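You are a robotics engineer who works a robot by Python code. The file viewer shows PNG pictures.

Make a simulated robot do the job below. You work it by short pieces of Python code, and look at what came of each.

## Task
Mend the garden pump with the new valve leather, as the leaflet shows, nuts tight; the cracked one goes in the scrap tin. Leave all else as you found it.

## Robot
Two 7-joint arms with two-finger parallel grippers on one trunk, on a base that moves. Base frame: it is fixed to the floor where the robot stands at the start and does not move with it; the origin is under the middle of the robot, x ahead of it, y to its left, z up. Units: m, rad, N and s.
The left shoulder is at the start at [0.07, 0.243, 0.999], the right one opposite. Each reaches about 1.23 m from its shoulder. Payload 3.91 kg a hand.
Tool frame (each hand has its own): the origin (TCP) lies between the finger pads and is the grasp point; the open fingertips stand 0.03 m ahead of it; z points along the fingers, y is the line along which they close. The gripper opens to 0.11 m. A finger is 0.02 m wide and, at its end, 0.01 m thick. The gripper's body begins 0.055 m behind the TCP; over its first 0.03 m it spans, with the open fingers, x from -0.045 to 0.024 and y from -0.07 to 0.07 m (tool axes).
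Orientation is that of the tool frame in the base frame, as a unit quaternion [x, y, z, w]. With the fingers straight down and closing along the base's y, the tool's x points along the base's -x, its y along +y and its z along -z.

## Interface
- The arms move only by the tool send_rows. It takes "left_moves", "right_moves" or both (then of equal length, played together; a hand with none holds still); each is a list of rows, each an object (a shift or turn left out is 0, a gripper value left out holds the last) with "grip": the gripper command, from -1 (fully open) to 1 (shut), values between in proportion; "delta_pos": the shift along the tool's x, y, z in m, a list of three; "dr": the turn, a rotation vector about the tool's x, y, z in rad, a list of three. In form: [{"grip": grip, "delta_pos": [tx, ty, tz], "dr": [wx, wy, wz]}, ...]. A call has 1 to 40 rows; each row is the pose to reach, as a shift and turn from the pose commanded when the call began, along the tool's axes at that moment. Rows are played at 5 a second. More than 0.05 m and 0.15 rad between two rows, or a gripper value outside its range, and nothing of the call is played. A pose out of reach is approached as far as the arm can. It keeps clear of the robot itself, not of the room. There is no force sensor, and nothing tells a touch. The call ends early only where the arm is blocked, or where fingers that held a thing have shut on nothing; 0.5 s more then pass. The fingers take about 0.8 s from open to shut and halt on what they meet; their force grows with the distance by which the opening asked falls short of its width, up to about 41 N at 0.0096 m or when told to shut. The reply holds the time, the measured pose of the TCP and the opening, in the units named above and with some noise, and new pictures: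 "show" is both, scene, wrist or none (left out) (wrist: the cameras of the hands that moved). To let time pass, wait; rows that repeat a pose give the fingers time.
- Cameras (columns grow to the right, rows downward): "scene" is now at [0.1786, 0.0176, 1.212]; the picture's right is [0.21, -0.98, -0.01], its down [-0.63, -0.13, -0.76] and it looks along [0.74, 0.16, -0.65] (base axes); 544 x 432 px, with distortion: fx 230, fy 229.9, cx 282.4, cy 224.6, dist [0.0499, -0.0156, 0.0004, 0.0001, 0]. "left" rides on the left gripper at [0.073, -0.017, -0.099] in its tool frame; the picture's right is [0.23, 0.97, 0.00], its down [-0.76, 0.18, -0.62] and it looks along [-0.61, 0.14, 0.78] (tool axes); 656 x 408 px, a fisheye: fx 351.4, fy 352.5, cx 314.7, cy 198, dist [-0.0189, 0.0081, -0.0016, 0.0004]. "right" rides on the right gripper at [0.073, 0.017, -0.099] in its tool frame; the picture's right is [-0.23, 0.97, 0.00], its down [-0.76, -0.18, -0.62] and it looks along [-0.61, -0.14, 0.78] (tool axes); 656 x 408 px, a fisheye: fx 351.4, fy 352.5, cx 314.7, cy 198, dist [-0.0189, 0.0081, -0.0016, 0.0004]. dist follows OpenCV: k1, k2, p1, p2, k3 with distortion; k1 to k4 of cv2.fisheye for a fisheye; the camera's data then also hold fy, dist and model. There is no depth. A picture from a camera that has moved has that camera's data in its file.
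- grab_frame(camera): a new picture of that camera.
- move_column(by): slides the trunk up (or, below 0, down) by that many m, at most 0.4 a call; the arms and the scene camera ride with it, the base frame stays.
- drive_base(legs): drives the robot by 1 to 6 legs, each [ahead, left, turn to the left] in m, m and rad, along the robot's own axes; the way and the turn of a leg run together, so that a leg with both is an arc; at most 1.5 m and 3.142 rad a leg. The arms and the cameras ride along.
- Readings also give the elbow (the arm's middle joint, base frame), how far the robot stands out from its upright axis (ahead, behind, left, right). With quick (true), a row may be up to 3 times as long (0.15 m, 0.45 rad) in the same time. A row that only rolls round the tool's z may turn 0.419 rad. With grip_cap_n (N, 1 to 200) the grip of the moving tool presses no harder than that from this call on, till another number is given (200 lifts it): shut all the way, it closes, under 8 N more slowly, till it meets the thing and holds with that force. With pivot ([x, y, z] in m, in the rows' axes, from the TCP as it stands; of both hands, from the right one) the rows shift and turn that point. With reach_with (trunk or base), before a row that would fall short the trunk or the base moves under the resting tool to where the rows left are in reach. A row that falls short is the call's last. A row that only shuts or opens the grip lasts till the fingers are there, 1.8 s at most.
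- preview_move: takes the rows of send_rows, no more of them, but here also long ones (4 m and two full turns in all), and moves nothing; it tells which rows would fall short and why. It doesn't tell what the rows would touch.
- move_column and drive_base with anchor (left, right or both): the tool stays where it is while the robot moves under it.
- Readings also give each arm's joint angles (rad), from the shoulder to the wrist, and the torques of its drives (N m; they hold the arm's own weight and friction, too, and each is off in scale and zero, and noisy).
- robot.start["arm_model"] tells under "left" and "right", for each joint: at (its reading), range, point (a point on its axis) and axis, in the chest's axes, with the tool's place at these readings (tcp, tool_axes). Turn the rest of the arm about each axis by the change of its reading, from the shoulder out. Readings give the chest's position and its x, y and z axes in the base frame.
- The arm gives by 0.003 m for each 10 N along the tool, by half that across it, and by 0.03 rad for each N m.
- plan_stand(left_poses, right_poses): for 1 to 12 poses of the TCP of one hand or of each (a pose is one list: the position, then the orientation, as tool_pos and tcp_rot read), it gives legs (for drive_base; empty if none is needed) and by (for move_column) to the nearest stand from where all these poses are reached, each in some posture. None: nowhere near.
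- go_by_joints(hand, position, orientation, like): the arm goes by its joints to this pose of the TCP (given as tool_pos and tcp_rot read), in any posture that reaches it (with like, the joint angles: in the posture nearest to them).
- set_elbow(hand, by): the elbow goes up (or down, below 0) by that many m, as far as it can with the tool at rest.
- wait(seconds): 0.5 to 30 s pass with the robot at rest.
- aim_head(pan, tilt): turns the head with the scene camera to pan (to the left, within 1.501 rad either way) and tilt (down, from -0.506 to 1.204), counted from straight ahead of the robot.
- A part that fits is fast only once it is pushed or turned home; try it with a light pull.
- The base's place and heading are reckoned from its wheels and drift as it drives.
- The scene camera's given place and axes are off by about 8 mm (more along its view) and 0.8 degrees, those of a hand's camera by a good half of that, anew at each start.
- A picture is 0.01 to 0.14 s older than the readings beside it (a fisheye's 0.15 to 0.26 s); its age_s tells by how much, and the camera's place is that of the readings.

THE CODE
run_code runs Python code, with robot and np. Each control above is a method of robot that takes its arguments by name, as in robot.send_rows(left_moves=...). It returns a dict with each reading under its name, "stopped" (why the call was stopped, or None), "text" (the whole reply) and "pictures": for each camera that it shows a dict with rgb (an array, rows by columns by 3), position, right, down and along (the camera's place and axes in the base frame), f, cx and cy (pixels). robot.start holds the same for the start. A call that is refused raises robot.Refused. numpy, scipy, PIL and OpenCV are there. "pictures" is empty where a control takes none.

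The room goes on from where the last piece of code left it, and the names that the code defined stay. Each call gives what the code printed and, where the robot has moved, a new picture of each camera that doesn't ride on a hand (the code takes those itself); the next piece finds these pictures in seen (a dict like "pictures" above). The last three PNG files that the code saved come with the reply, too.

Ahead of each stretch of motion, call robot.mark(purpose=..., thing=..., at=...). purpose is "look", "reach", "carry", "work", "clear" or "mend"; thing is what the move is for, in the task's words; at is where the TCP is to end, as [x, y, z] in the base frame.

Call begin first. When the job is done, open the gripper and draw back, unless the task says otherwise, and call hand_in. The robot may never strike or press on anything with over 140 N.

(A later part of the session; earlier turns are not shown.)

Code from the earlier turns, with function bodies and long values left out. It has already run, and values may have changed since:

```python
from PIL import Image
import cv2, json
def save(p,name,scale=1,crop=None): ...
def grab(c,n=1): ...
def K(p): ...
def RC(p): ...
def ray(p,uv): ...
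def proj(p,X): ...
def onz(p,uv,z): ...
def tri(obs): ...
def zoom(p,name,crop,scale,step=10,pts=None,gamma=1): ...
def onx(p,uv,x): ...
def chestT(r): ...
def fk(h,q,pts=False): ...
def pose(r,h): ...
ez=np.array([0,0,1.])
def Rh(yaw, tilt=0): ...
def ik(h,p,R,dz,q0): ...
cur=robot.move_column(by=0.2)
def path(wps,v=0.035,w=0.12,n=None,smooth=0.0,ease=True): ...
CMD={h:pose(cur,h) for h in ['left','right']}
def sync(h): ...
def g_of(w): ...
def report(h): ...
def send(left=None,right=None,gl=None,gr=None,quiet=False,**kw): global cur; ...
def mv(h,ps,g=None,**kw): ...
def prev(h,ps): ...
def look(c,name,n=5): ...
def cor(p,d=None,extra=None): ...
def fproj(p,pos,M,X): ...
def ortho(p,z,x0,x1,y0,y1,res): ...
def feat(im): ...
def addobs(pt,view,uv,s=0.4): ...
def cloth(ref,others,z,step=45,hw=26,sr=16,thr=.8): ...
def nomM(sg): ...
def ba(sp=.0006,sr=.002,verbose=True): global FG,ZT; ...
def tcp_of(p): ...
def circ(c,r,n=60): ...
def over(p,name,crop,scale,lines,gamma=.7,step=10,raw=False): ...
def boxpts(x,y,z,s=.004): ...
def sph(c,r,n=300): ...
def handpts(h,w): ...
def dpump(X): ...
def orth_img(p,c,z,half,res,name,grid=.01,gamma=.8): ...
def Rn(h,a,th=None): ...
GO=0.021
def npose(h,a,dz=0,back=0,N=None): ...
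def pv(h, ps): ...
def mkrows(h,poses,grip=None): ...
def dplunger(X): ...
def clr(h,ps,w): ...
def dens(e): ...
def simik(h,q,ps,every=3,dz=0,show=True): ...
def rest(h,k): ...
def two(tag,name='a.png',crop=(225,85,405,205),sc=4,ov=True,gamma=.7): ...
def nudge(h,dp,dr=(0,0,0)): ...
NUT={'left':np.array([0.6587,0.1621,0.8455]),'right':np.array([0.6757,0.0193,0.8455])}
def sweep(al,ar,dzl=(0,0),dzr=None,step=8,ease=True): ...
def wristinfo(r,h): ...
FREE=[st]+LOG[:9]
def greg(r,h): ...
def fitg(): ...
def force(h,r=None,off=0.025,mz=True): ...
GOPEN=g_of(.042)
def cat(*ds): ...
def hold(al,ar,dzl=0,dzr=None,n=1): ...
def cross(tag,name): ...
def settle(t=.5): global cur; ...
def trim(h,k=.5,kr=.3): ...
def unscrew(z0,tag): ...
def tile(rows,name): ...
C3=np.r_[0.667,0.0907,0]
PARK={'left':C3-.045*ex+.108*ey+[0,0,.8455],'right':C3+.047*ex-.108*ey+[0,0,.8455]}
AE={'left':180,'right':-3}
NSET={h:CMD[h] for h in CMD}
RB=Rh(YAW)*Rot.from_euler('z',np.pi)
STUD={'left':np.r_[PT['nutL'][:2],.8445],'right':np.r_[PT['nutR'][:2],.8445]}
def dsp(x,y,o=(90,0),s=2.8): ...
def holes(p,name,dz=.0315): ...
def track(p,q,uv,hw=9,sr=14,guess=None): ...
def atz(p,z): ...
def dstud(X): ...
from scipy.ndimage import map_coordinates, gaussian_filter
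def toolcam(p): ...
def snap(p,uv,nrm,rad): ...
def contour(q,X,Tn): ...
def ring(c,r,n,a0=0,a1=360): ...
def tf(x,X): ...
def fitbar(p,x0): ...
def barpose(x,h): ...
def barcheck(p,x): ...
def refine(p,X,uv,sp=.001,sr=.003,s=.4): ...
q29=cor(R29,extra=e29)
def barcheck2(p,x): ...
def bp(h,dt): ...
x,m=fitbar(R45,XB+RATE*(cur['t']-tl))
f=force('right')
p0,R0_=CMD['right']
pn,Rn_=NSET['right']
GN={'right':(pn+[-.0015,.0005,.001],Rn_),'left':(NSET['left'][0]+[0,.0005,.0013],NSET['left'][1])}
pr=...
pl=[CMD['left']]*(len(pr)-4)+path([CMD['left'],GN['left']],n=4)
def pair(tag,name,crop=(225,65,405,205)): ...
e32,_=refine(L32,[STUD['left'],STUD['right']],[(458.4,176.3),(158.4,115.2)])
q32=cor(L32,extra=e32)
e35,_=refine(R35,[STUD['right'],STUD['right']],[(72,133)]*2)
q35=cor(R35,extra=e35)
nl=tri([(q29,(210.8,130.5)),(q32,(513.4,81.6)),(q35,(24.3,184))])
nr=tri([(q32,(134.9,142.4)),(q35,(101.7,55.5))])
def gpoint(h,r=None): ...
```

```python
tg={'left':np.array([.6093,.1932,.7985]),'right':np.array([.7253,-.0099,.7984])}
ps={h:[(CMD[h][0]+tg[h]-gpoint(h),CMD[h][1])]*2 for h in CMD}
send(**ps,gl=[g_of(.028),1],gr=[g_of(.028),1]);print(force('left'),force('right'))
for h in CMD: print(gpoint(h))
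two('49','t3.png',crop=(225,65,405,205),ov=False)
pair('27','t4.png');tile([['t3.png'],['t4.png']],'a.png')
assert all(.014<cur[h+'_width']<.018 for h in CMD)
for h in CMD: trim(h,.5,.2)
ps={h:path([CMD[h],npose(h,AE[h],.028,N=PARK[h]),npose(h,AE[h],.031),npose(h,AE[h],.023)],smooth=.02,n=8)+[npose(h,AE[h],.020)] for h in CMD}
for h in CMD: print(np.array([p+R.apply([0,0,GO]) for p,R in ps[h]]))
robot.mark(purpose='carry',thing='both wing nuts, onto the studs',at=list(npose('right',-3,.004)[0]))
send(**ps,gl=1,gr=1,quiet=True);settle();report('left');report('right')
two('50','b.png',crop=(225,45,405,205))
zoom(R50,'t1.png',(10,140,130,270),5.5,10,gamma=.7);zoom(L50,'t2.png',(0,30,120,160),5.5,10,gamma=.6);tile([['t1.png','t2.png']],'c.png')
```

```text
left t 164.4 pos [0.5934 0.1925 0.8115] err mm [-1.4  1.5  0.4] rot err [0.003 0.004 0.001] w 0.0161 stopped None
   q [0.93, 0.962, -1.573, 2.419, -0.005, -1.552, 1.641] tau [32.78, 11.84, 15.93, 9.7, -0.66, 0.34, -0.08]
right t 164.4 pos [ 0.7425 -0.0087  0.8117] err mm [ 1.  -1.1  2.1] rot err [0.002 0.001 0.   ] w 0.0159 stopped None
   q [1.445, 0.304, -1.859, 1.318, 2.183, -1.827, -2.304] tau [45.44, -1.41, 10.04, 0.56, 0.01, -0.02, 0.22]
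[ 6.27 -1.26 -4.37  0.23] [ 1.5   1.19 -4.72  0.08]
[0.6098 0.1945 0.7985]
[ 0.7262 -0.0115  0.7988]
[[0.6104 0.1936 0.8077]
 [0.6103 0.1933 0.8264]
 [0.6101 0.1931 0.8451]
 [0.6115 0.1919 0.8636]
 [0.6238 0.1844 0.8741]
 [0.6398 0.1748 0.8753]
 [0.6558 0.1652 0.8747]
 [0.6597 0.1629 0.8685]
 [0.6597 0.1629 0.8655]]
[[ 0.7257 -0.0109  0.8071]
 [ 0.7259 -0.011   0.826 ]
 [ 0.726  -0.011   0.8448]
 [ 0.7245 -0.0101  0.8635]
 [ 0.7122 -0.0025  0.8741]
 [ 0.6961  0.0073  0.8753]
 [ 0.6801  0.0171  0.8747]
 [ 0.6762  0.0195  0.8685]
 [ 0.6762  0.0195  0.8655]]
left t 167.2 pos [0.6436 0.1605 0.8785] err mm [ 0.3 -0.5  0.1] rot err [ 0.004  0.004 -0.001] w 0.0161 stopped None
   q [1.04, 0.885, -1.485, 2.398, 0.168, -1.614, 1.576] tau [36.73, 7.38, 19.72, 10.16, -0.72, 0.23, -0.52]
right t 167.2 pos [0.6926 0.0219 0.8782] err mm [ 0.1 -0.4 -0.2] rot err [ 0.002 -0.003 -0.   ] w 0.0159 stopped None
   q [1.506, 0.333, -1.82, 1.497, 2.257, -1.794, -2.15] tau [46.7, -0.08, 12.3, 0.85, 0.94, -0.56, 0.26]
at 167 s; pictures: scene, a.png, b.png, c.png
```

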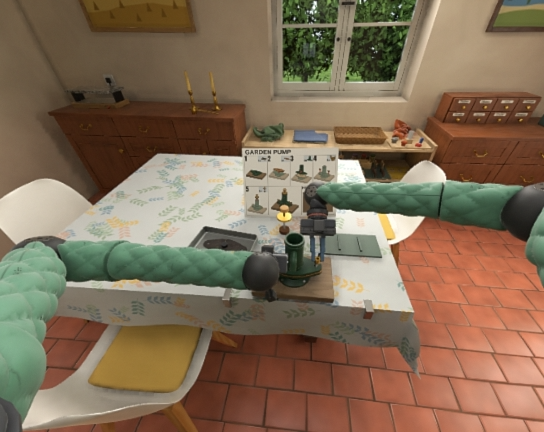

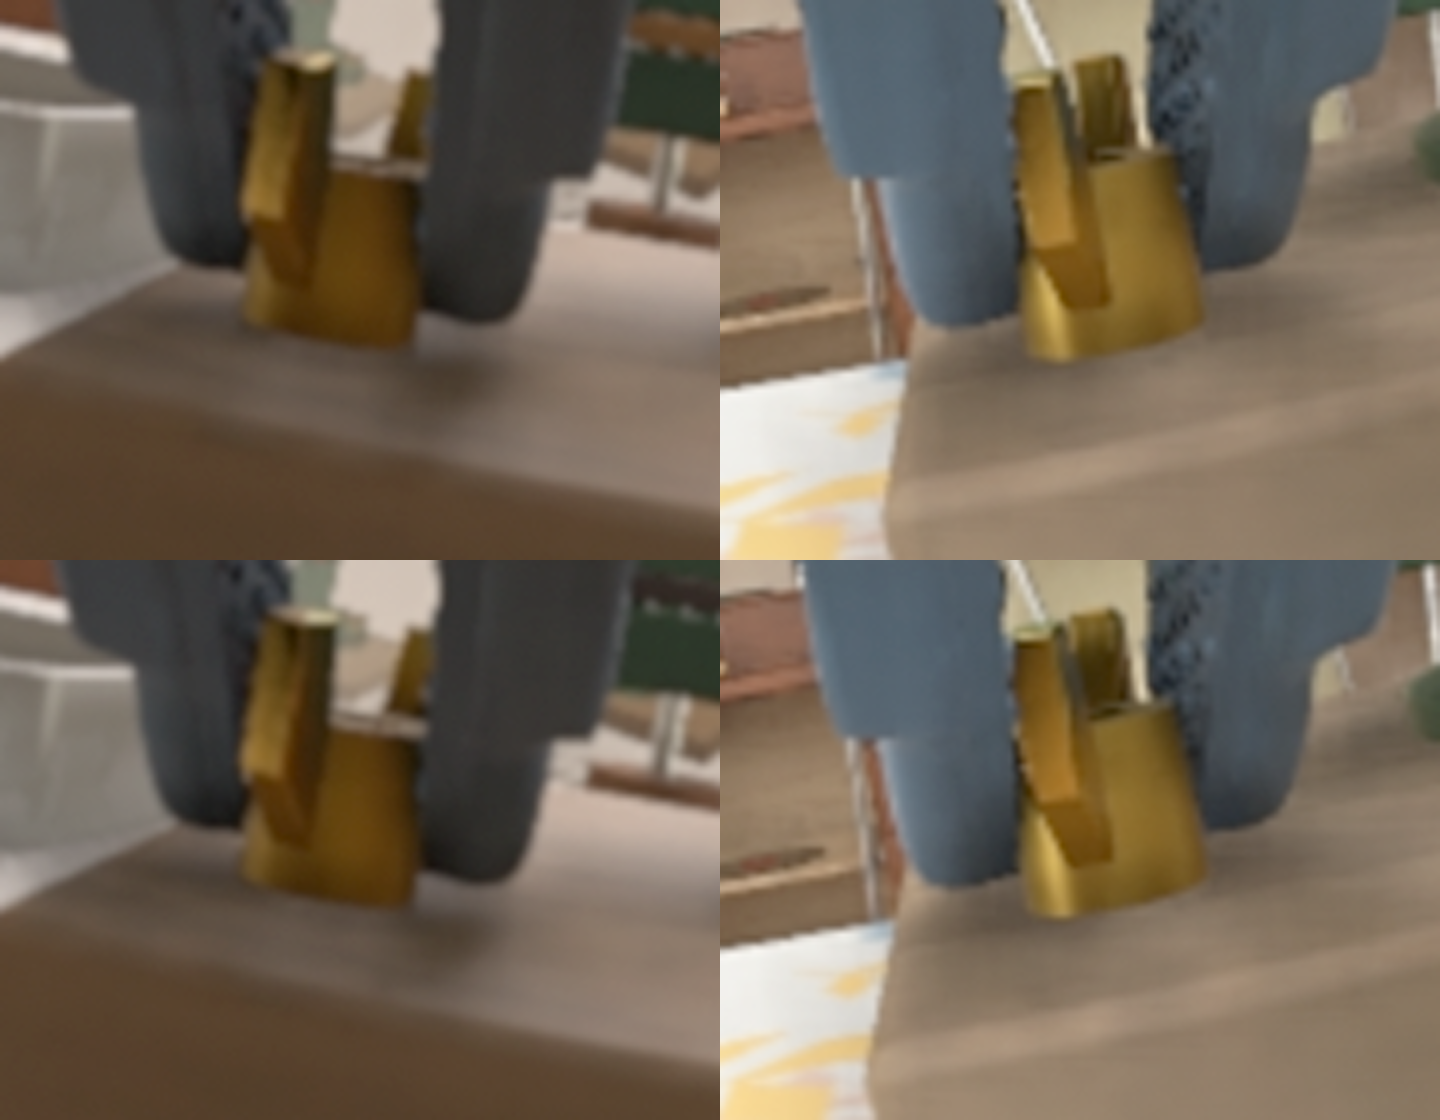

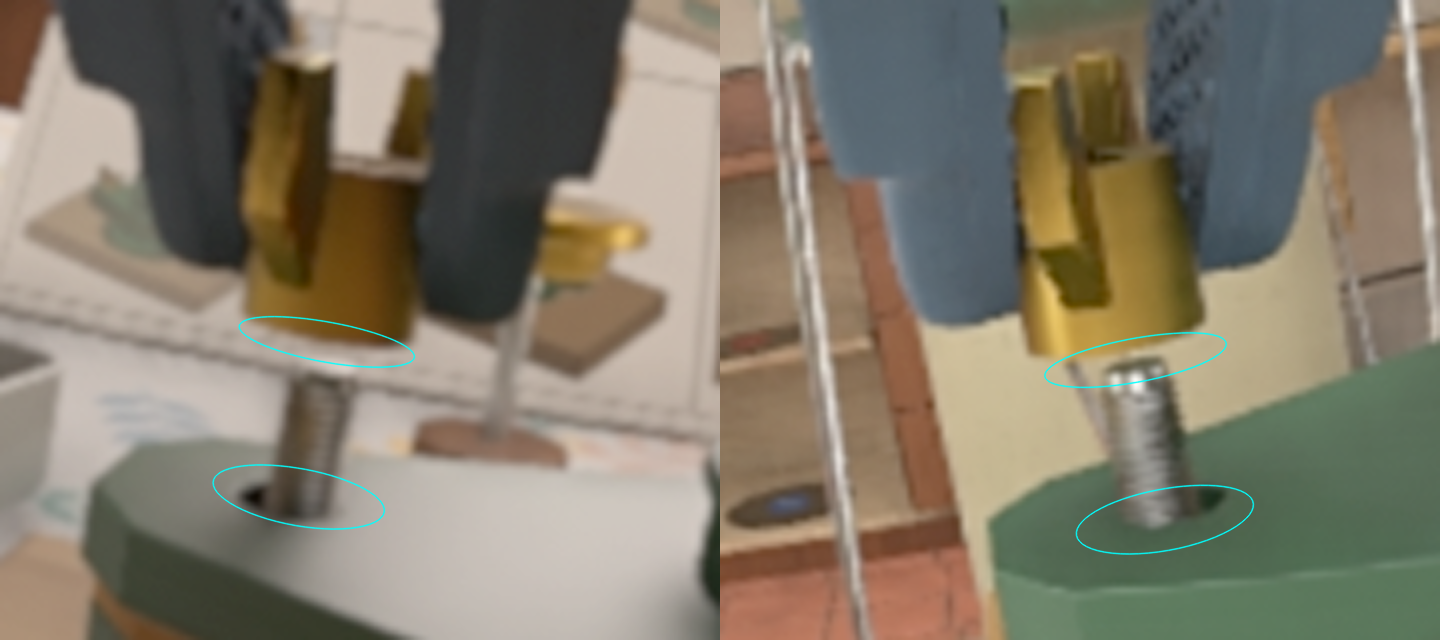

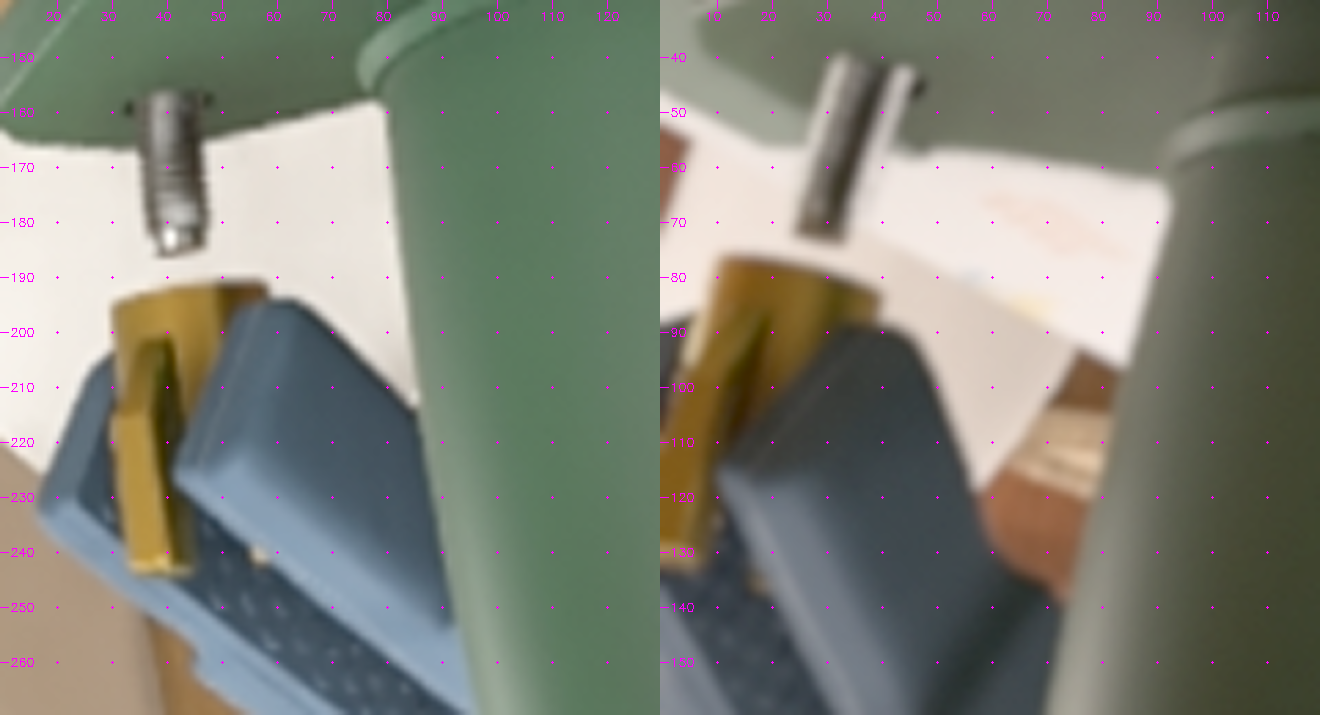

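```python
def vplane(p,c,half=.017,z0=.826,z1=.862,res=.00006,gamma=.7):
    q=cor(p);d=np.r_[(c-q['position'])[:2],0];d/=np.linalg.norm(d);r=np.array([d[1],-d[0],0])
    s=np.arange(-half,half,res);z=np.arange(z1,z0,-res);Z,Sg=np.meshgrid(z,s,indexing='ij')
    X=np.r_[c[:2],0]+Sg.ravel()[:,None]*r+Z.ravel()[:,None]*ez
    uv=fproj(q,q['position'],RC(q),X).reshape(Z.shape+(2,)).astype(np.float32)
    raw=cv2.remap(p['rgb'],uv[...,0],uv[...,1],cv2.INTER_CUBIC);im=(255*(raw/255.)**gamma).astype(np.uint8).copy()
    for k in range(-16,17,2):
        j=int((k*.001+half)/res)
        if k%4==0: cv2.putText(im,str(k),(j-8,12),0,.4,(255,0,255),1)
        for zz in np.arange(np.ceil(z0/.004)*.004,z1,.004):
            i=int((z1-zz)/res);cv2.circle(im,(j,i),1,(255,0,255),-1)
            if k==-16: cv2.putText(im,f'{zz:.3f}',(0,i-3),0,.35,(255,0,255),1)
    return im,raw,r,s,z
def quad(L,R,name,**kw):
    rows=[];out={}
    for h in['left','right']:
        row=[]
        for n,p in[('L',L),('R',R)]:
            im,raw,r,s,z=vplane(p,STUD[h],**kw);row.append(im);out[h,n]=(raw,r,s,z)
        rows.append(np.hstack(row))
    Image.fromarray(np.vstack(rows)).save(name);return out
Q=quad(L50,R50,'a.png')
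def edges(v,za,zb,rad,span=.0035):
    raw,r,s,z=v;pr=np.sqrt(raw[(z>za)&(z<zb)].astype(float)).mean(0);g=np.linalg.norm(np.gradient(gaussian_filter(pr,(3,0)),axis=0),axis=1)
    best=max(((np.sqrt(np.interp(c-rr,s,g))+np.sqrt(np.interp(c+rr,s,g)),c,rr) for c in np.arange(-span,span,.00005) for rr in np.arange(rad-.0004,rad+.00041,.0001)))
    return round(best[1]*1000,2),round(best[2]*1000,2)
for h in['left','right']:
    A=[];b=[]
    for n in'LR':
        st_=edges(Q[h,n],.835,.841,.0039);nu=edges(Q[h,n],.8492,.8508,.009);print(h,n,st_,nu,Q[h,n][1]);A.append(Q[h,n][1][:2]);b.append(st_[0]-nu[0])
    print(h,'move mm',np.linalg.solve(A,b))
```

```text
left L (np.float64(-0.3), np.float64(3.5)) (np.float64(-1.15), np.float64(8.6)) [ 0.2321 -0.9727  0.    ]
left R (np.float64(1.75), np.float64(3.5)) (np.float64(1.25), np.float64(8.7)) [0.6763 0.7366 0.    ]
left move mm [ 1.3422 -0.5535]
right L (np.float64(1.8), np.float64(4.0)) (np.float64(-3.5), np.float64(9.3)) [-0.5903 -0.8072  0.    ]
right R (np.float64(-0.15), np.float64(3.7)) (np.float64(-1.1), np.float64(8.9)) [-0.0246  0.9997  0.    ]
right move mm [-9.9434  0.7053]
at 167 s; pictures: a.png
```

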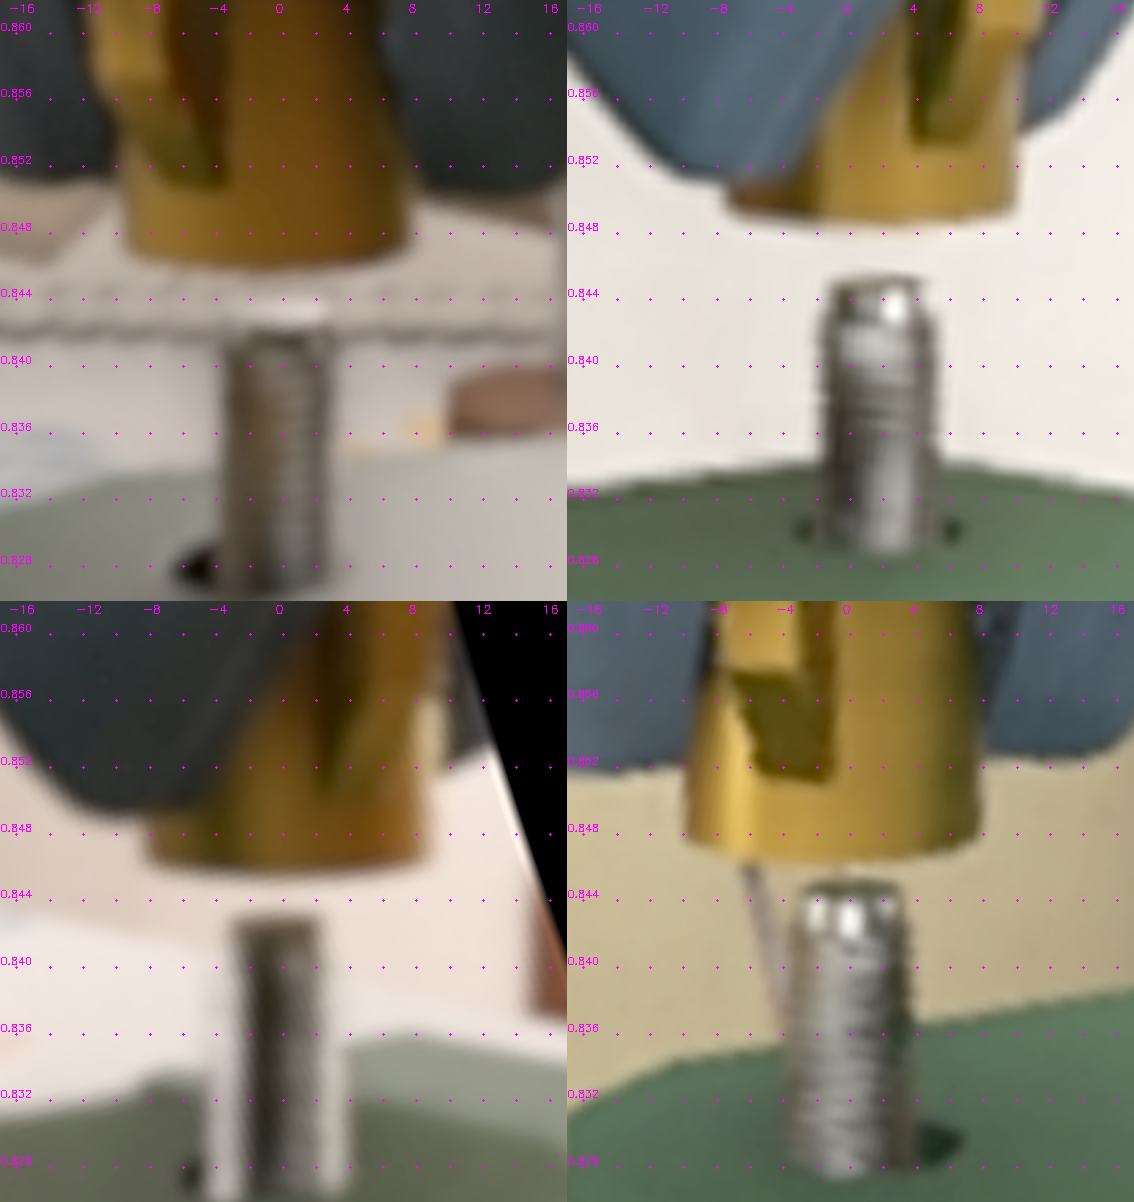

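```python
OFF={'left':np.array([.0011,-.0004,0]),'right':np.array([-.0003,.0010,0])}
def nps(zs): return {h:[npose(h,AE[h],z,N=NUT[h]+OFF[h]) for z in zs] for h in CMD}
send(**nps([.018]),gl=1,gr=1,quiet=True);settle();report('left');report('right');print(force('left'),force('right'))
look('left','L51');look('right','R51');Q=quad(L51,R51,'a.png')
```

```text
left t 168.3 pos [0.644  0.1614 0.8757] err mm [-0.4  0.8 -0.7] rot err [ 0.002  0.002 -0.002] w 0.0161 stopped None
   q [1.049, 0.883, -1.496, 2.395, 0.168, -1.611, 1.581] tau [36.63, 9.12, 19.06, 8.57, -0.63, -0.02, -0.24]
right t 168.3 pos [0.6919 0.0231 0.876 ] err mm [-0.3 -0.2 -0.4] rot err [ 0.001 -0.002 -0.002] w 0.0159 stopped None
   q [1.503, 0.33, -1.82, 1.496, 2.255, -1.792, -2.15] tau [45.65, -0.79, 12.09, 0.92, 0.85, -0.57, 0.27]
[ 1.62  1.01 -0.8  -0.02] [-0.67  0.42 -0.35 -0.01]
at 168 s; pictures: scene, a.png
```

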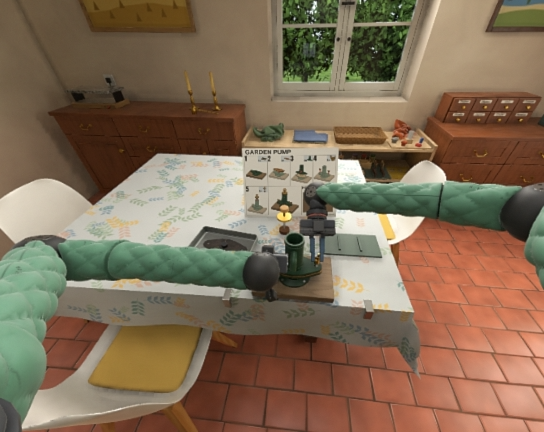

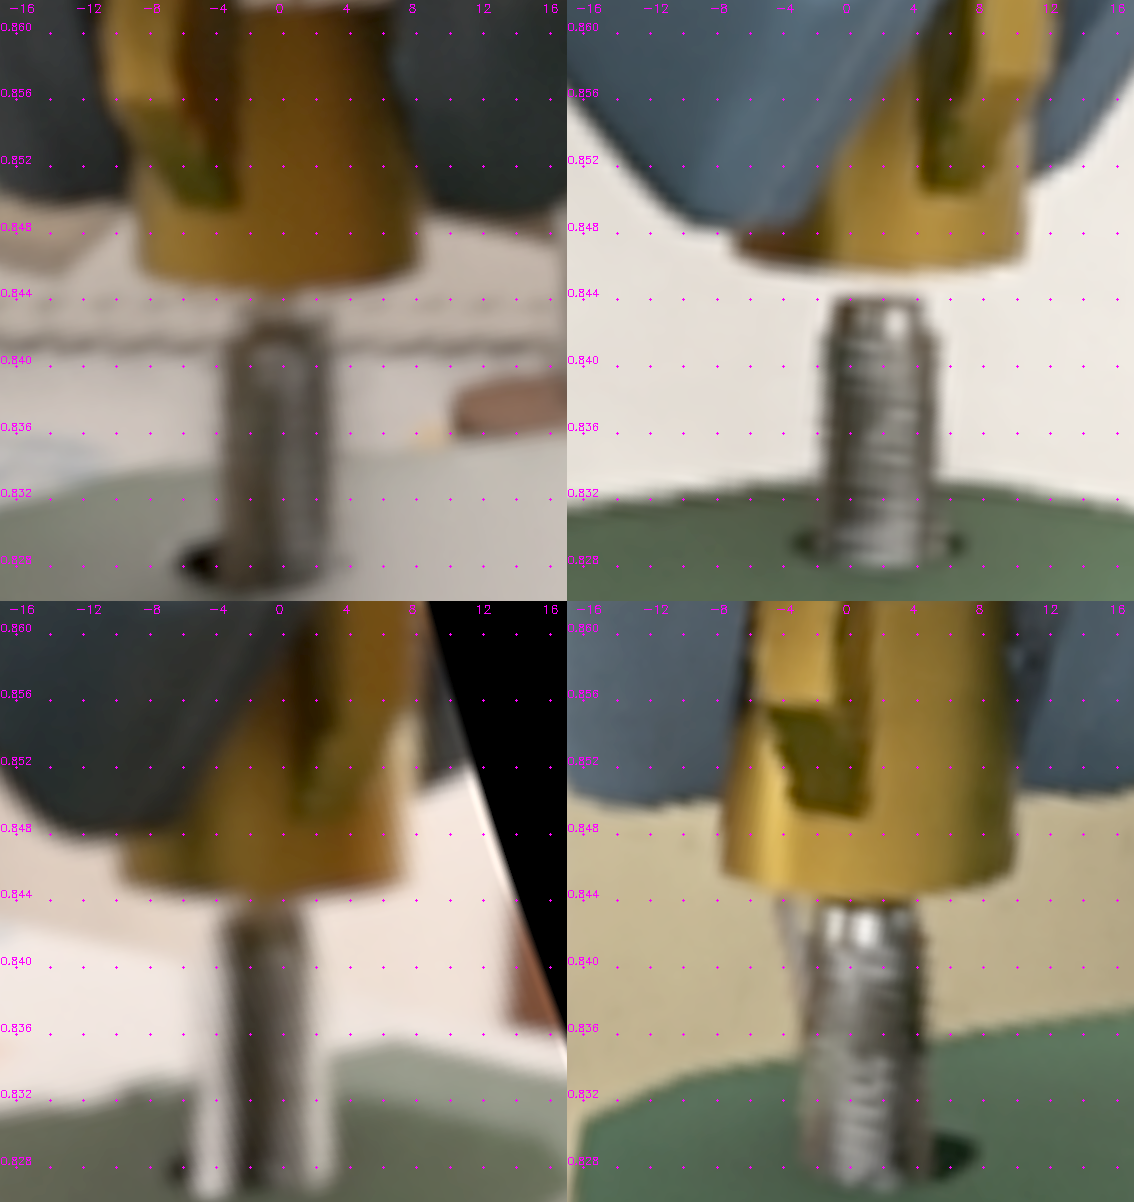

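```python
send(**nps([.016,.0135,.011]),gl=1,gr=1);fl,fr=force('left'),force('right');print(fl,fr)
if min(fl[2],fr[2])>-5.5:
    send(**nps([.007,.004,.002]),gl=1,gr=1);print(force('left'),force('right'))
look('left','L52');look('right','R52');Q=quad(L52,R52,'a.png')
```

```text
left t 169.1 pos [0.6442 0.161  0.8709] err mm [-0.2  0.4  1.5] rot err [ 0.002  0.002 -0.002] w 0.0161 stopped None
   q [1.04, 0.881, -1.499, 2.388, 0.157, -1.606, 1.583] tau [37.38, 8.52, 16.23, 7.94, -0.71, 0.24, -0.38]
right t 169.1 pos [0.6922 0.0236 0.8685] err mm [-0.   0.3 -0.9] rot err [ 0.002  0.    -0.   ] w 0.0159 stopped None
   q [1.494, 0.328, -1.82, 1.491, 2.246, -1.791, -2.154] tau [45.71, -0.64, 11.39, 1.26, 1.0, -0.31, 0.28]
[ 4.36  0.86 -2.95 -0.26] [-1.53  1.41 -0.97 -0.05]
left t 170.1 pos [0.6433 0.1606 0.8619] err mm [-1.1  0.   1.5] rot err [ 0.001 -0.001  0.   ] w 0.0161 stopped None
   q [1.026, 0.881, -1.504, 2.379, 0.136, -1.595, 1.588] tau [34.49, 7.12, 16.83, 10.86, 0.48, 0.94, -0.26]
right t 170.1 pos [0.6922 0.0218 0.8637] err mm [-0.  -1.5  3.3] rot err [ 0.002  0.    -0.   ] w 0.0159 stopped None
   q [1.492, 0.325, -1.833, 1.482, 2.246, -1.784, -2.166] tau [42.03, -1.63, 9.8, 1.89, 0.06, 0.78, 0.22]
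[-1.63 -3.58 -4.28 -0.06] [-0.12  3.89 -7.86  0.06]
at 170 s; pictures: scene, a.png
```

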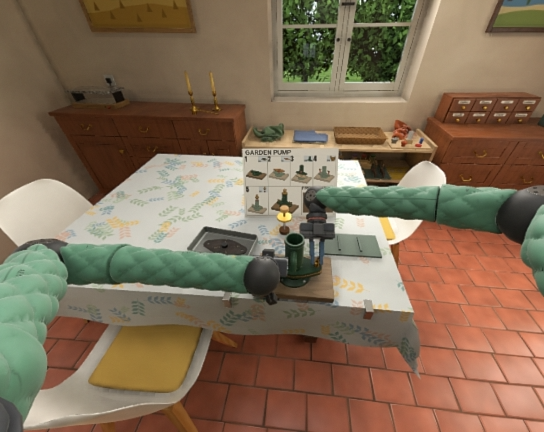

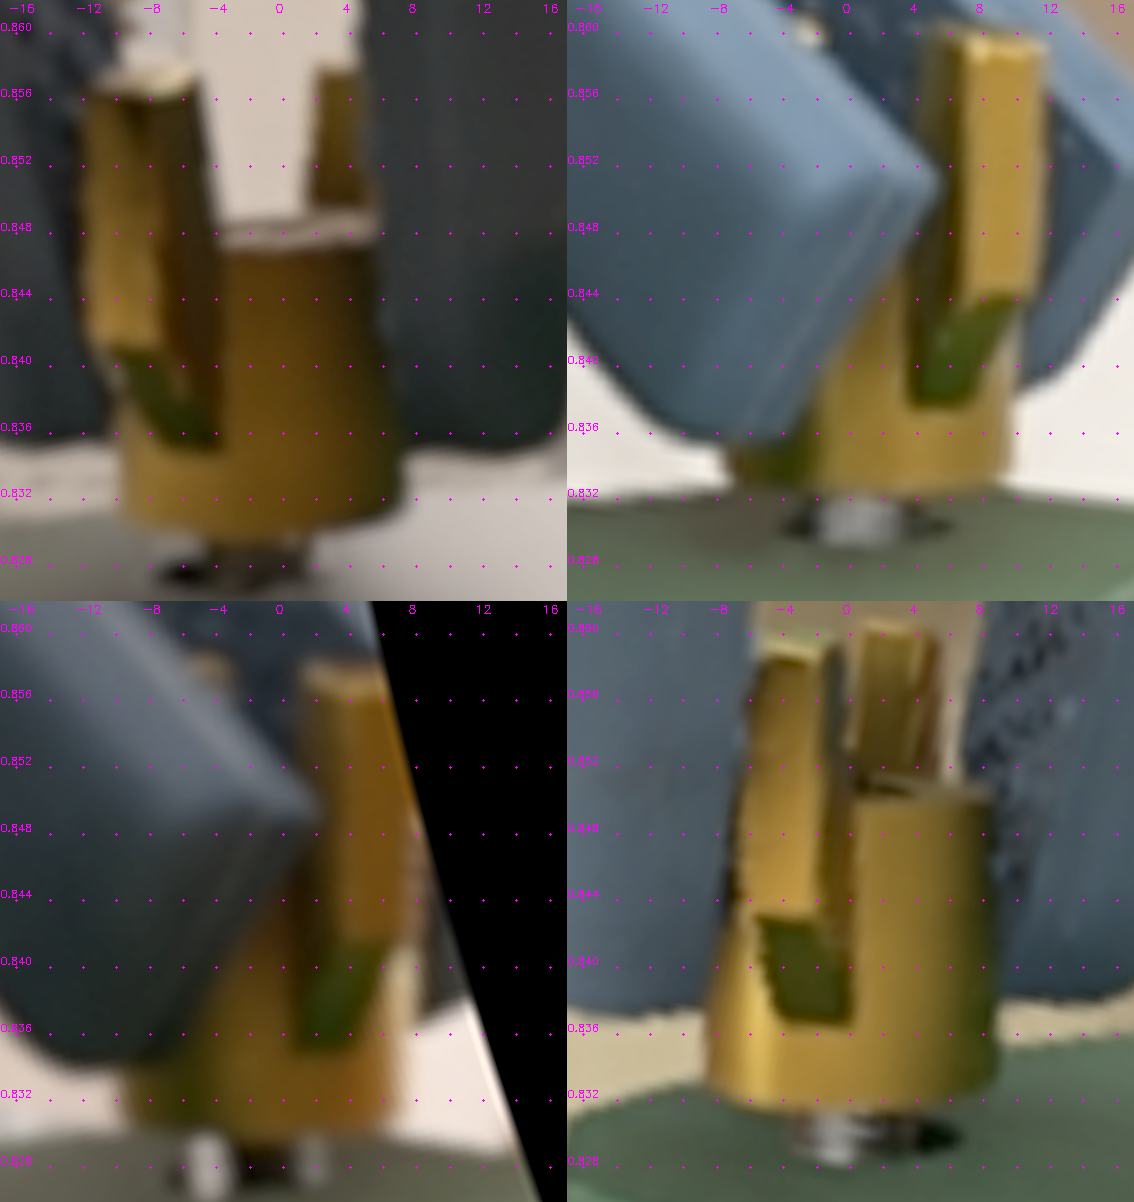

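```python
robot.mark(purpose='work',thing='both wing nuts, screwed tight',at=list(npose('right',179,.002)[0]))
sw=sweep((180,-2),(-3,179),(.002,.0018),(.0025,.0025))
for h in sw:
    n=len(sw[h]);sw[h]=[(p+OFF[h]*max(0,.7-(i+1)/n),R) for i,(p,R) in enumerate(sw[h])]
send(**sw,gl=1,gr=1);print(force('left'),force('right'),cur['left_elbow'])
two('53','a.png')
send(**hold(-2,179,.0068,.0072),gl=1,gr=1);print(force('left'),force('right'))
two('54','b.png')
```

```text
left t 176.2 pos [0.6764 0.1642 0.8622] err mm [ 0.2 -0.   2. ] rot err [-0.001  0.006  0.004] w 0.0161 stopped None
   q [1.45, 0.689, -1.778, 1.662, 2.217, -1.747, -2.098] tau [50.35, -2.99, 20.26, 3.92, 0.24, 1.43, -0.41]
right t 176.2 pos [0.659  0.0184 0.8624] err mm [-0.8  1.1  1.5] rot err [ 0.001 -0.004 -0.002] w 0.0159 stopped None
   q [0.878, 0.552, -1.34, 2.244, 0.082, -1.59, 1.304] tau [31.03, 8.3, 9.37, 8.05, -1.27, -1.03, 0.28]
[-0.99 -6.6  -8.35 -0.3 ] [-1.41 -5.67  0.5  -0.06] [0.5067, 0.5582, 1.1375]
left t 176.6 pos [0.6763 0.1642 0.8623] err mm [ 0.1 -0.  -2.9] rot err [-0.001  0.004  0.004] w 0.0161 stopped None
   q [1.452, 0.693, -1.777, 1.67, 2.213, -1.745, -2.093] tau [55.47, 0.62, 24.97, 7.16, 2.38, -0.74, -0.27]
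right t 176.6 pos [0.6591 0.0184 0.8625] err mm [-0.7  1.1 -3.1] rot err [ 0.     0.001 -0.002] w 0.0159 stopped None
   q [0.878, 0.55, -1.339, 2.25, 0.086, -1.595, 1.304] tau [35.92, 7.85, 13.91, 9.04, -4.08, -0.68, 0.16]
[-5.51 -2.37  6.12 -0.06] [ 5.82 -7.04 10.68  0.13]
at 177 s; pictures: scene, a.png, b.png
```

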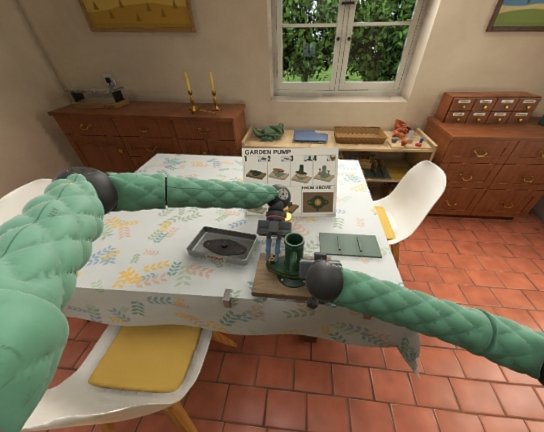

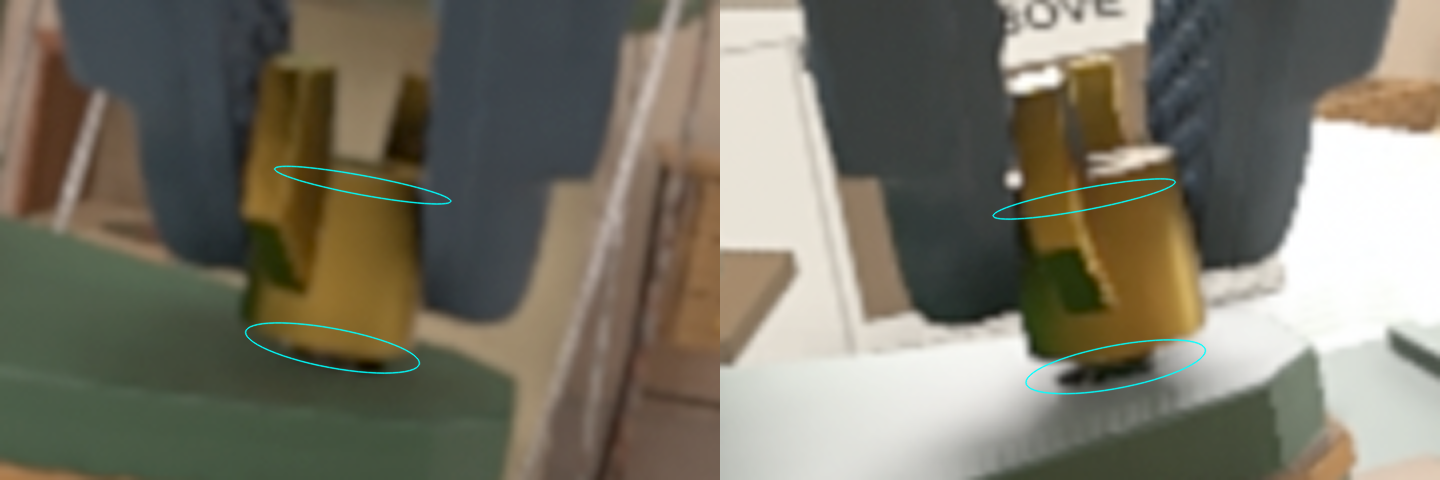

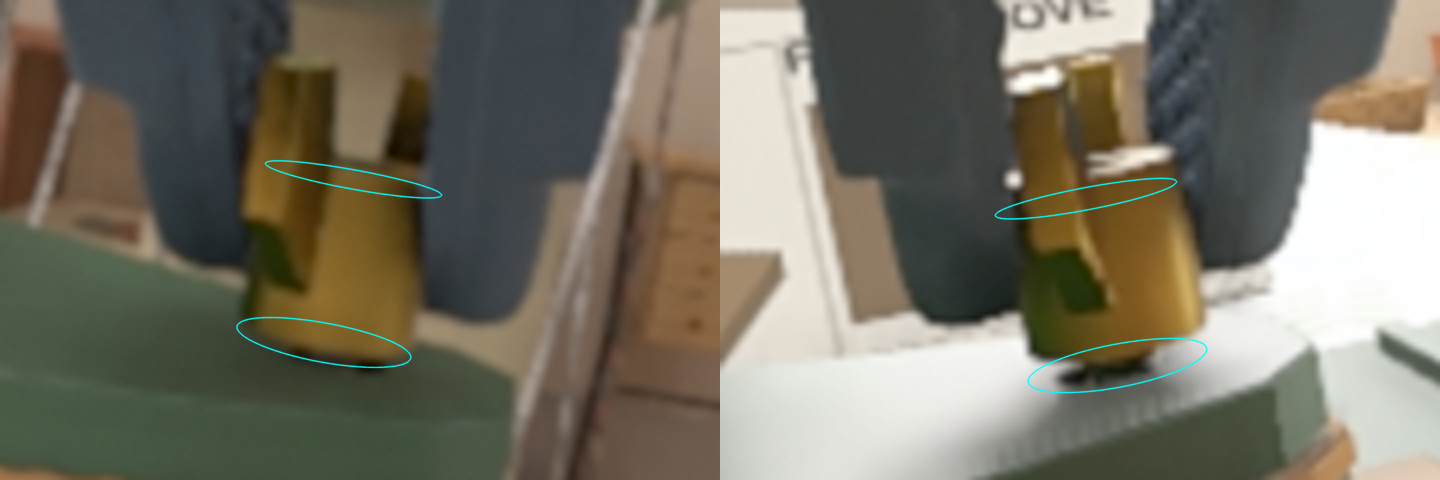

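```python
NUT['left'][1]=0.1633;NUT['right'][1]=0.0199
def regrip(z0,tag,name='a.png'):
    send(**hold(-2,179,z0),gl=GOPEN,gr=GOPEN,quiet=True)
    send(**sweep((-2,180),(179,-3),(z0,z0)),gl=GOPEN,gr=GOPEN);FREE.append(cur)
    two(tag+'a',name)
    for h in CMD: trim(h,.4,.2)
    send(**hold(180,-3,z0),gl=1,gr=1,quiet=True);print('grip',cur['left_width'],cur['right_width'],force('left'),force('right'),cur['left_elbow'],cur['right_elbow'])
    assert max(cur['left_width'],cur['right_width'])<.0195
def screw(z0,tag,names):
    regrip(z0,tag,'t3.png')
    send(**sweep((180,-2),(-3,179),(z0,z0-.0008)),gl=1,gr=1);print('end',force('left'),force('right'))
    two(tag,'t4.png');tile([['t3.png'],['t4.png']],names)
screw(.0032,'55','a.png')
screw(.0026,'56','b.png')
```

```text
left t 184.4 pos [0.6446 0.1618 0.8614] err mm [ 1.3  0.4 -0.2] rot err [-0.003 -0.006  0.   ] w 0.0417 stopped None
   q [1.051, 0.883, -1.532, 2.379, 0.14, -1.592, 1.609] tau [36.24, 5.85, 18.57, 7.66, -0.79, 0.38, -0.26]
right t 184.4 pos [0.6916 0.0232 0.8623] err mm [-0.9  0.5  0.7] rot err [ 0.002  0.    -0.005] w 0.0417 stopped None
   q [1.415, 0.34, -1.724, 1.484, 2.178, -1.841, -2.115] tau [45.37, -1.08, 11.8, 2.8, 0.71, -0.51, 0.28]
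grip 0.0156 0.0158 [-0.3   2.45  0.83 -0.08] [ 2.26 -1.29  1.4   0.12] [0.3902, 0.6354, 1.0137] [0.5863, -0.3864, 1.1243]
left t 191.1 pos [0.6765 0.1642 0.8607] err mm [ 0.3 -0.4 -0.1] rot err [ 0.001 -0.002 -0.002] w 0.0156 stopped None
   q [1.468, 0.688, -1.801, 1.665, 2.217, -1.737, -2.107] tau [52.0, -3.67, 21.95, 5.26, 1.53, 0.53, -0.43]
right t 191.1 pos [0.6594 0.0186 0.8604] err mm [-0.4  0.9 -0.4] rot err [-0.001  0.001 -0.   ] w 0.0158 stopped None
   q [1.026, 0.569, -1.492, 2.244, 0.14, -1.578, 1.436] tau [31.19, -0.78, 10.02, 10.51, -0.75, 1.71, 0.64]
end [-4.88 -6.47 -2.15 -0.32] [-2.36  9.74 -0.2  -0.63]
left t 199.0 pos [0.6437 0.1602 0.86  ] err mm [ 0.4 -1.2 -1. ] rot err [-0.003 -0.001  0.   ] w 0.0419 stopped None
   q [1.051, 0.883, -1.531, 2.381, 0.141, -1.593, 1.607] tau [36.36, 8.87, 17.43, 10.23, -0.5, -0.19, -0.06]
right t 199.0 pos [0.6929 0.0218 0.8598] err mm [ 0.4 -0.9 -1.2] rot err [-0.002  0.004 -0.003] w 0.0415 stopped None
   q [1.445, 0.333, -1.766, 1.478, 2.206, -1.822, -2.133] tau [44.96, -0.2, 12.17, 2.79, 0.54, -0.55, 0.32]
grip 0.0158 0.016 [ 2.34  1.96 -3.37 -0.18] [-4.66  0.96  1.37  0.22] [0.3952, 0.637, 1.0163] [0.5873, -0.3865, 1.1275]
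left t 205.6 pos [0.6772 0.1641 0.8624] err mm [ 1.  -0.5  2.2] rot err [-0.003  0.003  0.   ] w 0.0158 stopped None
   q [1.473, 0.686, -1.808, 1.663, 2.225, -1.733, -2.112] tau [51.54, -1.6, 20.42, 4.45, 1.39, 0.23, -0.07]
right t 205.6 pos [0.661  0.0181 0.8595] err mm [ 1.2  0.4 -0.7] rot err [-0.002  0.001 -0.001] w 0.016 stopped None
   q [1.023, 0.569, -1.492, 2.243, 0.136, -1.58, 1.438] tau [32.79, 9.22, 10.35, 6.52, -1.84, -0.74, 0.32]
end [-6.51 -3.09 -2.74  0.26] [ 3.99 -3.37  0.18 -0.11]
at 206 s; pictures: scene, a.png, b.png
```

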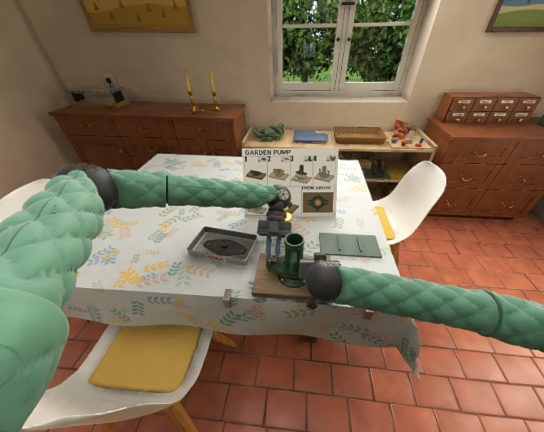

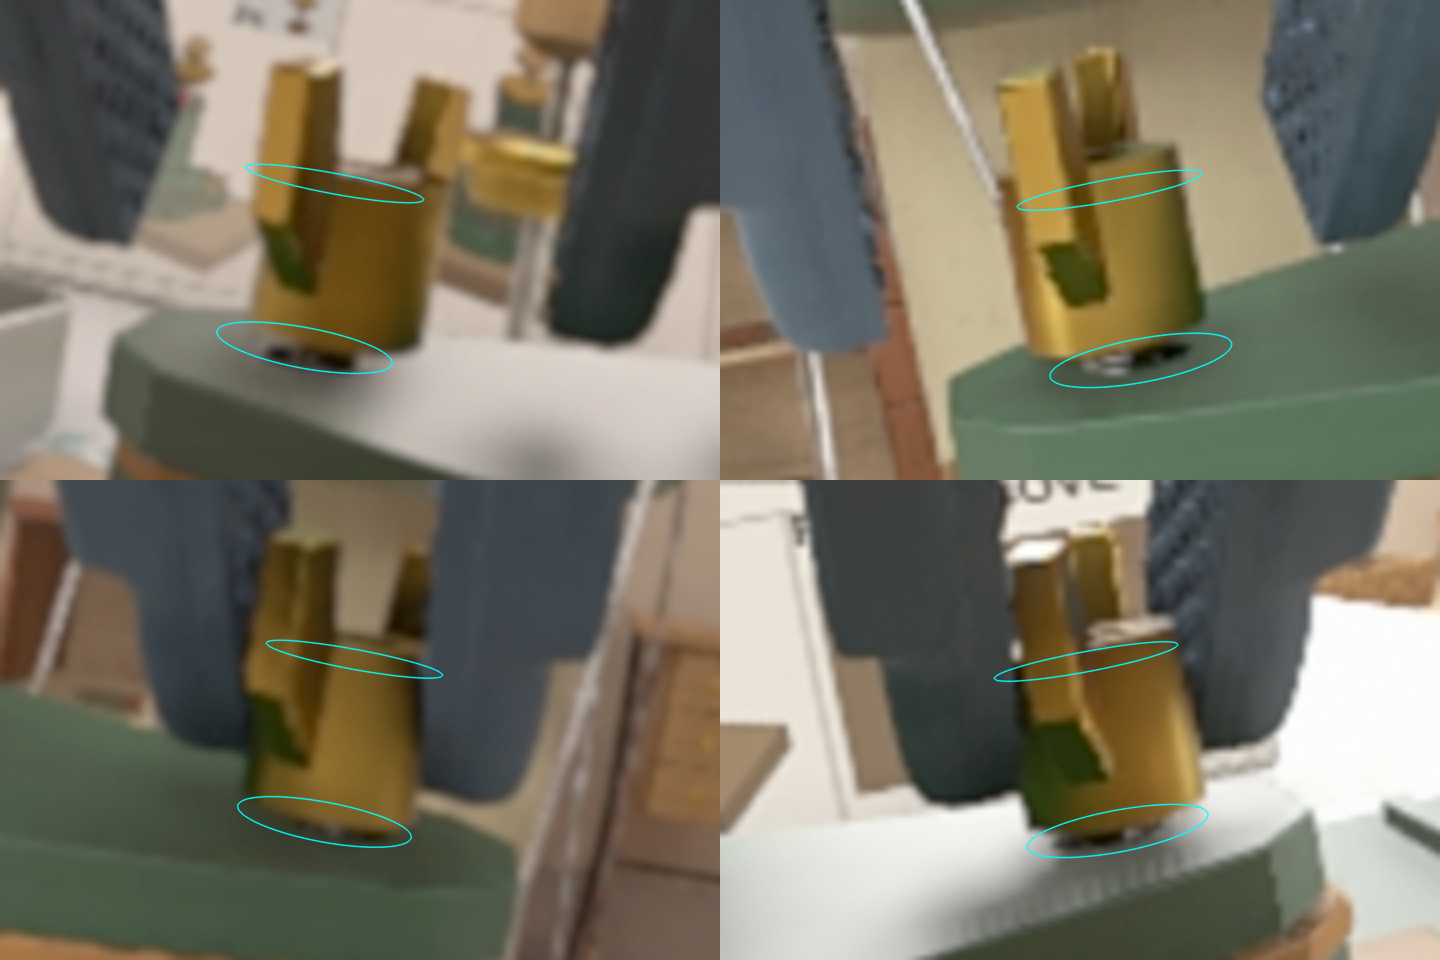

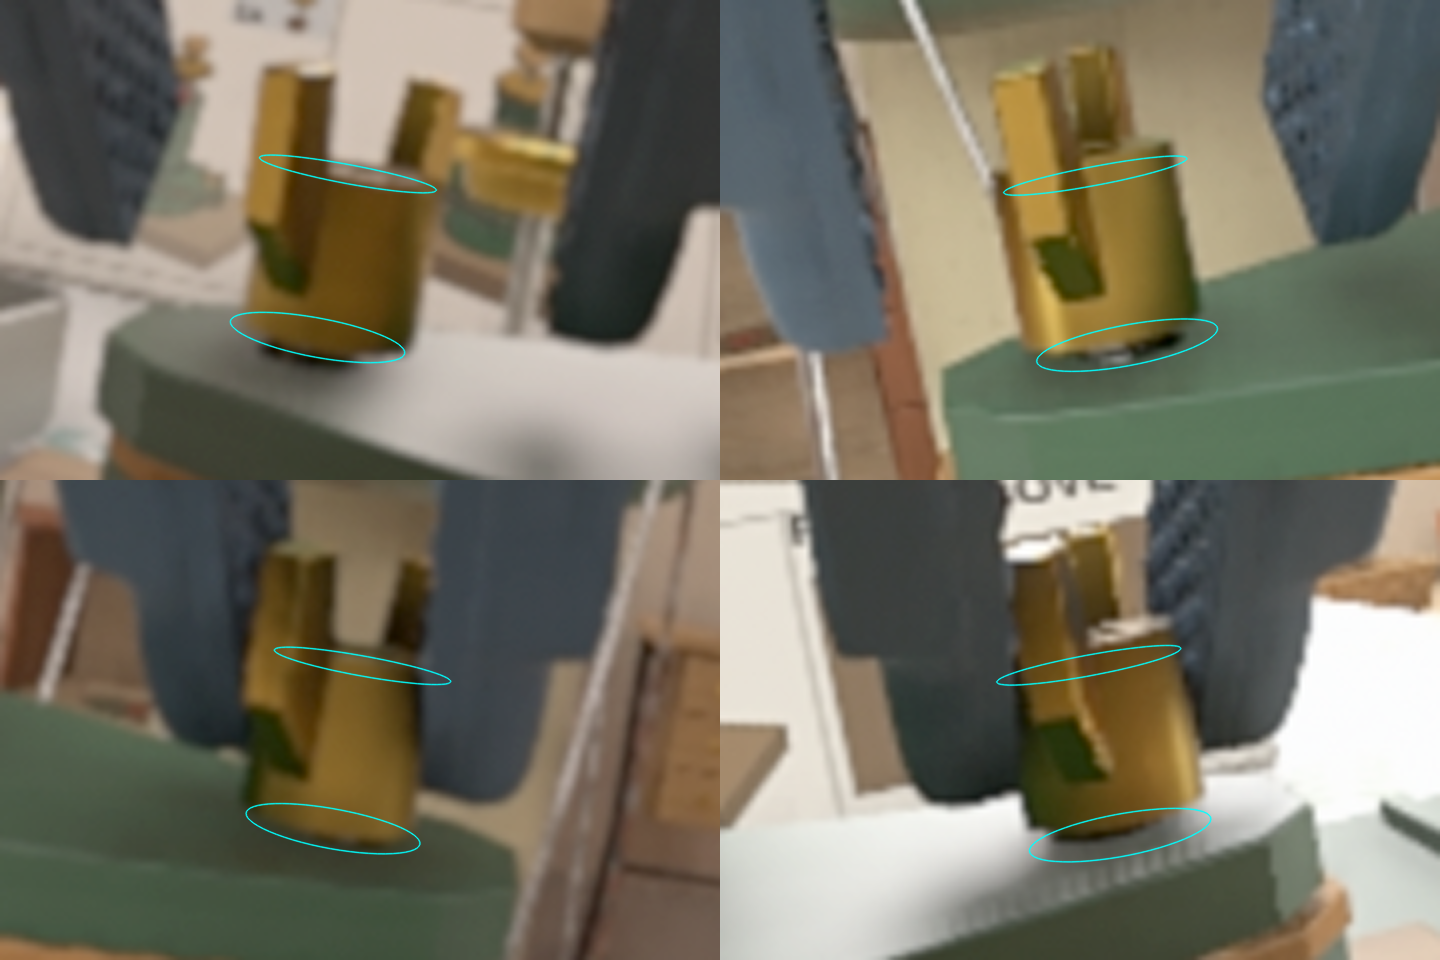

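```python
screw(.0019,'57','a.png')
screw(.0013,'58','b.png')
```

```text
left t 213.7 pos [0.6421 0.1603 0.8624] err mm [-1.2 -1.1  2.1] rot err [-0.002 -0.001 -0.002] w 0.042 stopped None
   q [1.054, 0.883, -1.541, 2.381, 0.138, -1.592, 1.613] tau [37.82, 7.46, 17.56, 10.8, -0.62, 0.0, -0.2]
right t 213.7 pos [0.6914 0.0237 0.8603] err mm [-1.1  1.  -0. ] rot err [-0.005  0.002 -0.004] w 0.0419 stopped None
   q [1.447, 0.333, -1.772, 1.482, 2.208, -1.815, -2.129] tau [45.81, 0.26, 11.94, 1.38, 0.76, -0.45, 0.22]
grip 0.0157 0.0158 [ 2.64 -0.62 -1.33  0.2 ] [ 0.33  3.45 -1.8   0.09] [0.3953, 0.6356, 1.013] [0.5876, -0.3851, 1.1241]
left t 220.5 pos [0.6764 0.1642 0.8597] err mm [ 0.2 -0.4  0.2] rot err [-0.003  0.004  0.   ] w 0.0157 stopped None
   q [1.475, 0.688, -1.813, 1.665, 2.229, -1.73, -2.114] tau [49.64, 0.74, 21.01, 4.71, 1.12, -0.41, -0.18]
right t 220.5 pos [0.6626 0.0177 0.8606] err mm [2.8 0.  1.1] rot err [ 0.    -0.008 -0.   ] w 0.0158 stopped None
   q [1.052, 0.569, -1.52, 2.243, 0.138, -1.571, 1.461] tau [28.2, 4.46, 8.26, 11.22, 0.2, 0.47, 0.34]
end [-6.81 -0.53 -2.32  0.08] [-7.23  1.9  -2.19 -0.14]
left t 228.8 pos [0.6426 0.1626 0.8597] err mm [-0.7  1.2 -0. ] rot err [-0.002 -0.001  0.003] w 0.0418 stopped None
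   q [1.044, 0.885, -1.531, 2.379, 0.134, -1.592, 1.609] tau [36.29, 8.79, 18.04, 9.36, -0.62, 0.02, -0.02]
right t 228.8 pos [0.6932 0.0231 0.8608] err mm [0.7 0.4 1.1] rot err [ 0.003  0.003 -0.003] w 0.0422 stopped None
   q [1.436, 0.333, -1.758, 1.478, 2.199, -1.826, -2.133] tau [45.87, -0.19, 11.47, 1.94, 0.72, -0.45, 0.18]
grip 0.0161 0.0157 [ 2.11  3.11 -2.1  -0.21] [ 1.47 -0.72 -1.69 -0.19] [0.3924, 0.6368, 1.0171] [0.587, -0.3871, 1.1217]
left t 235.7 pos [0.6767 0.1641 0.8583] err mm [ 0.5 -0.5 -0.6] rot err [-0.     0.003  0.001] w 0.0161 stopped None
   q [1.473, 0.686, -1.815, 1.665, 2.225, -1.728, -2.114] tau [53.38, -0.08, 21.42, 2.38, 0.29, -0.39, -0.33]
right t 235.7 pos [0.6638 0.0177 0.8596] err mm [4.  0.  0.7] rot err [ 0.003 -0.011 -0.001] w 0.0157 stopped None
   q [1.009, 0.567, -1.482, 2.239, 0.119, -1.573, 1.428] tau [28.03, 4.95, 8.27, 11.7, 0.96, -0.51, 0.25]
end [-0.99  0.84 -2.16 -0.18] [-13.03  -3.24  -1.73  -0.  ]
at 236 s; pictures: scene, a.png, b.png
```

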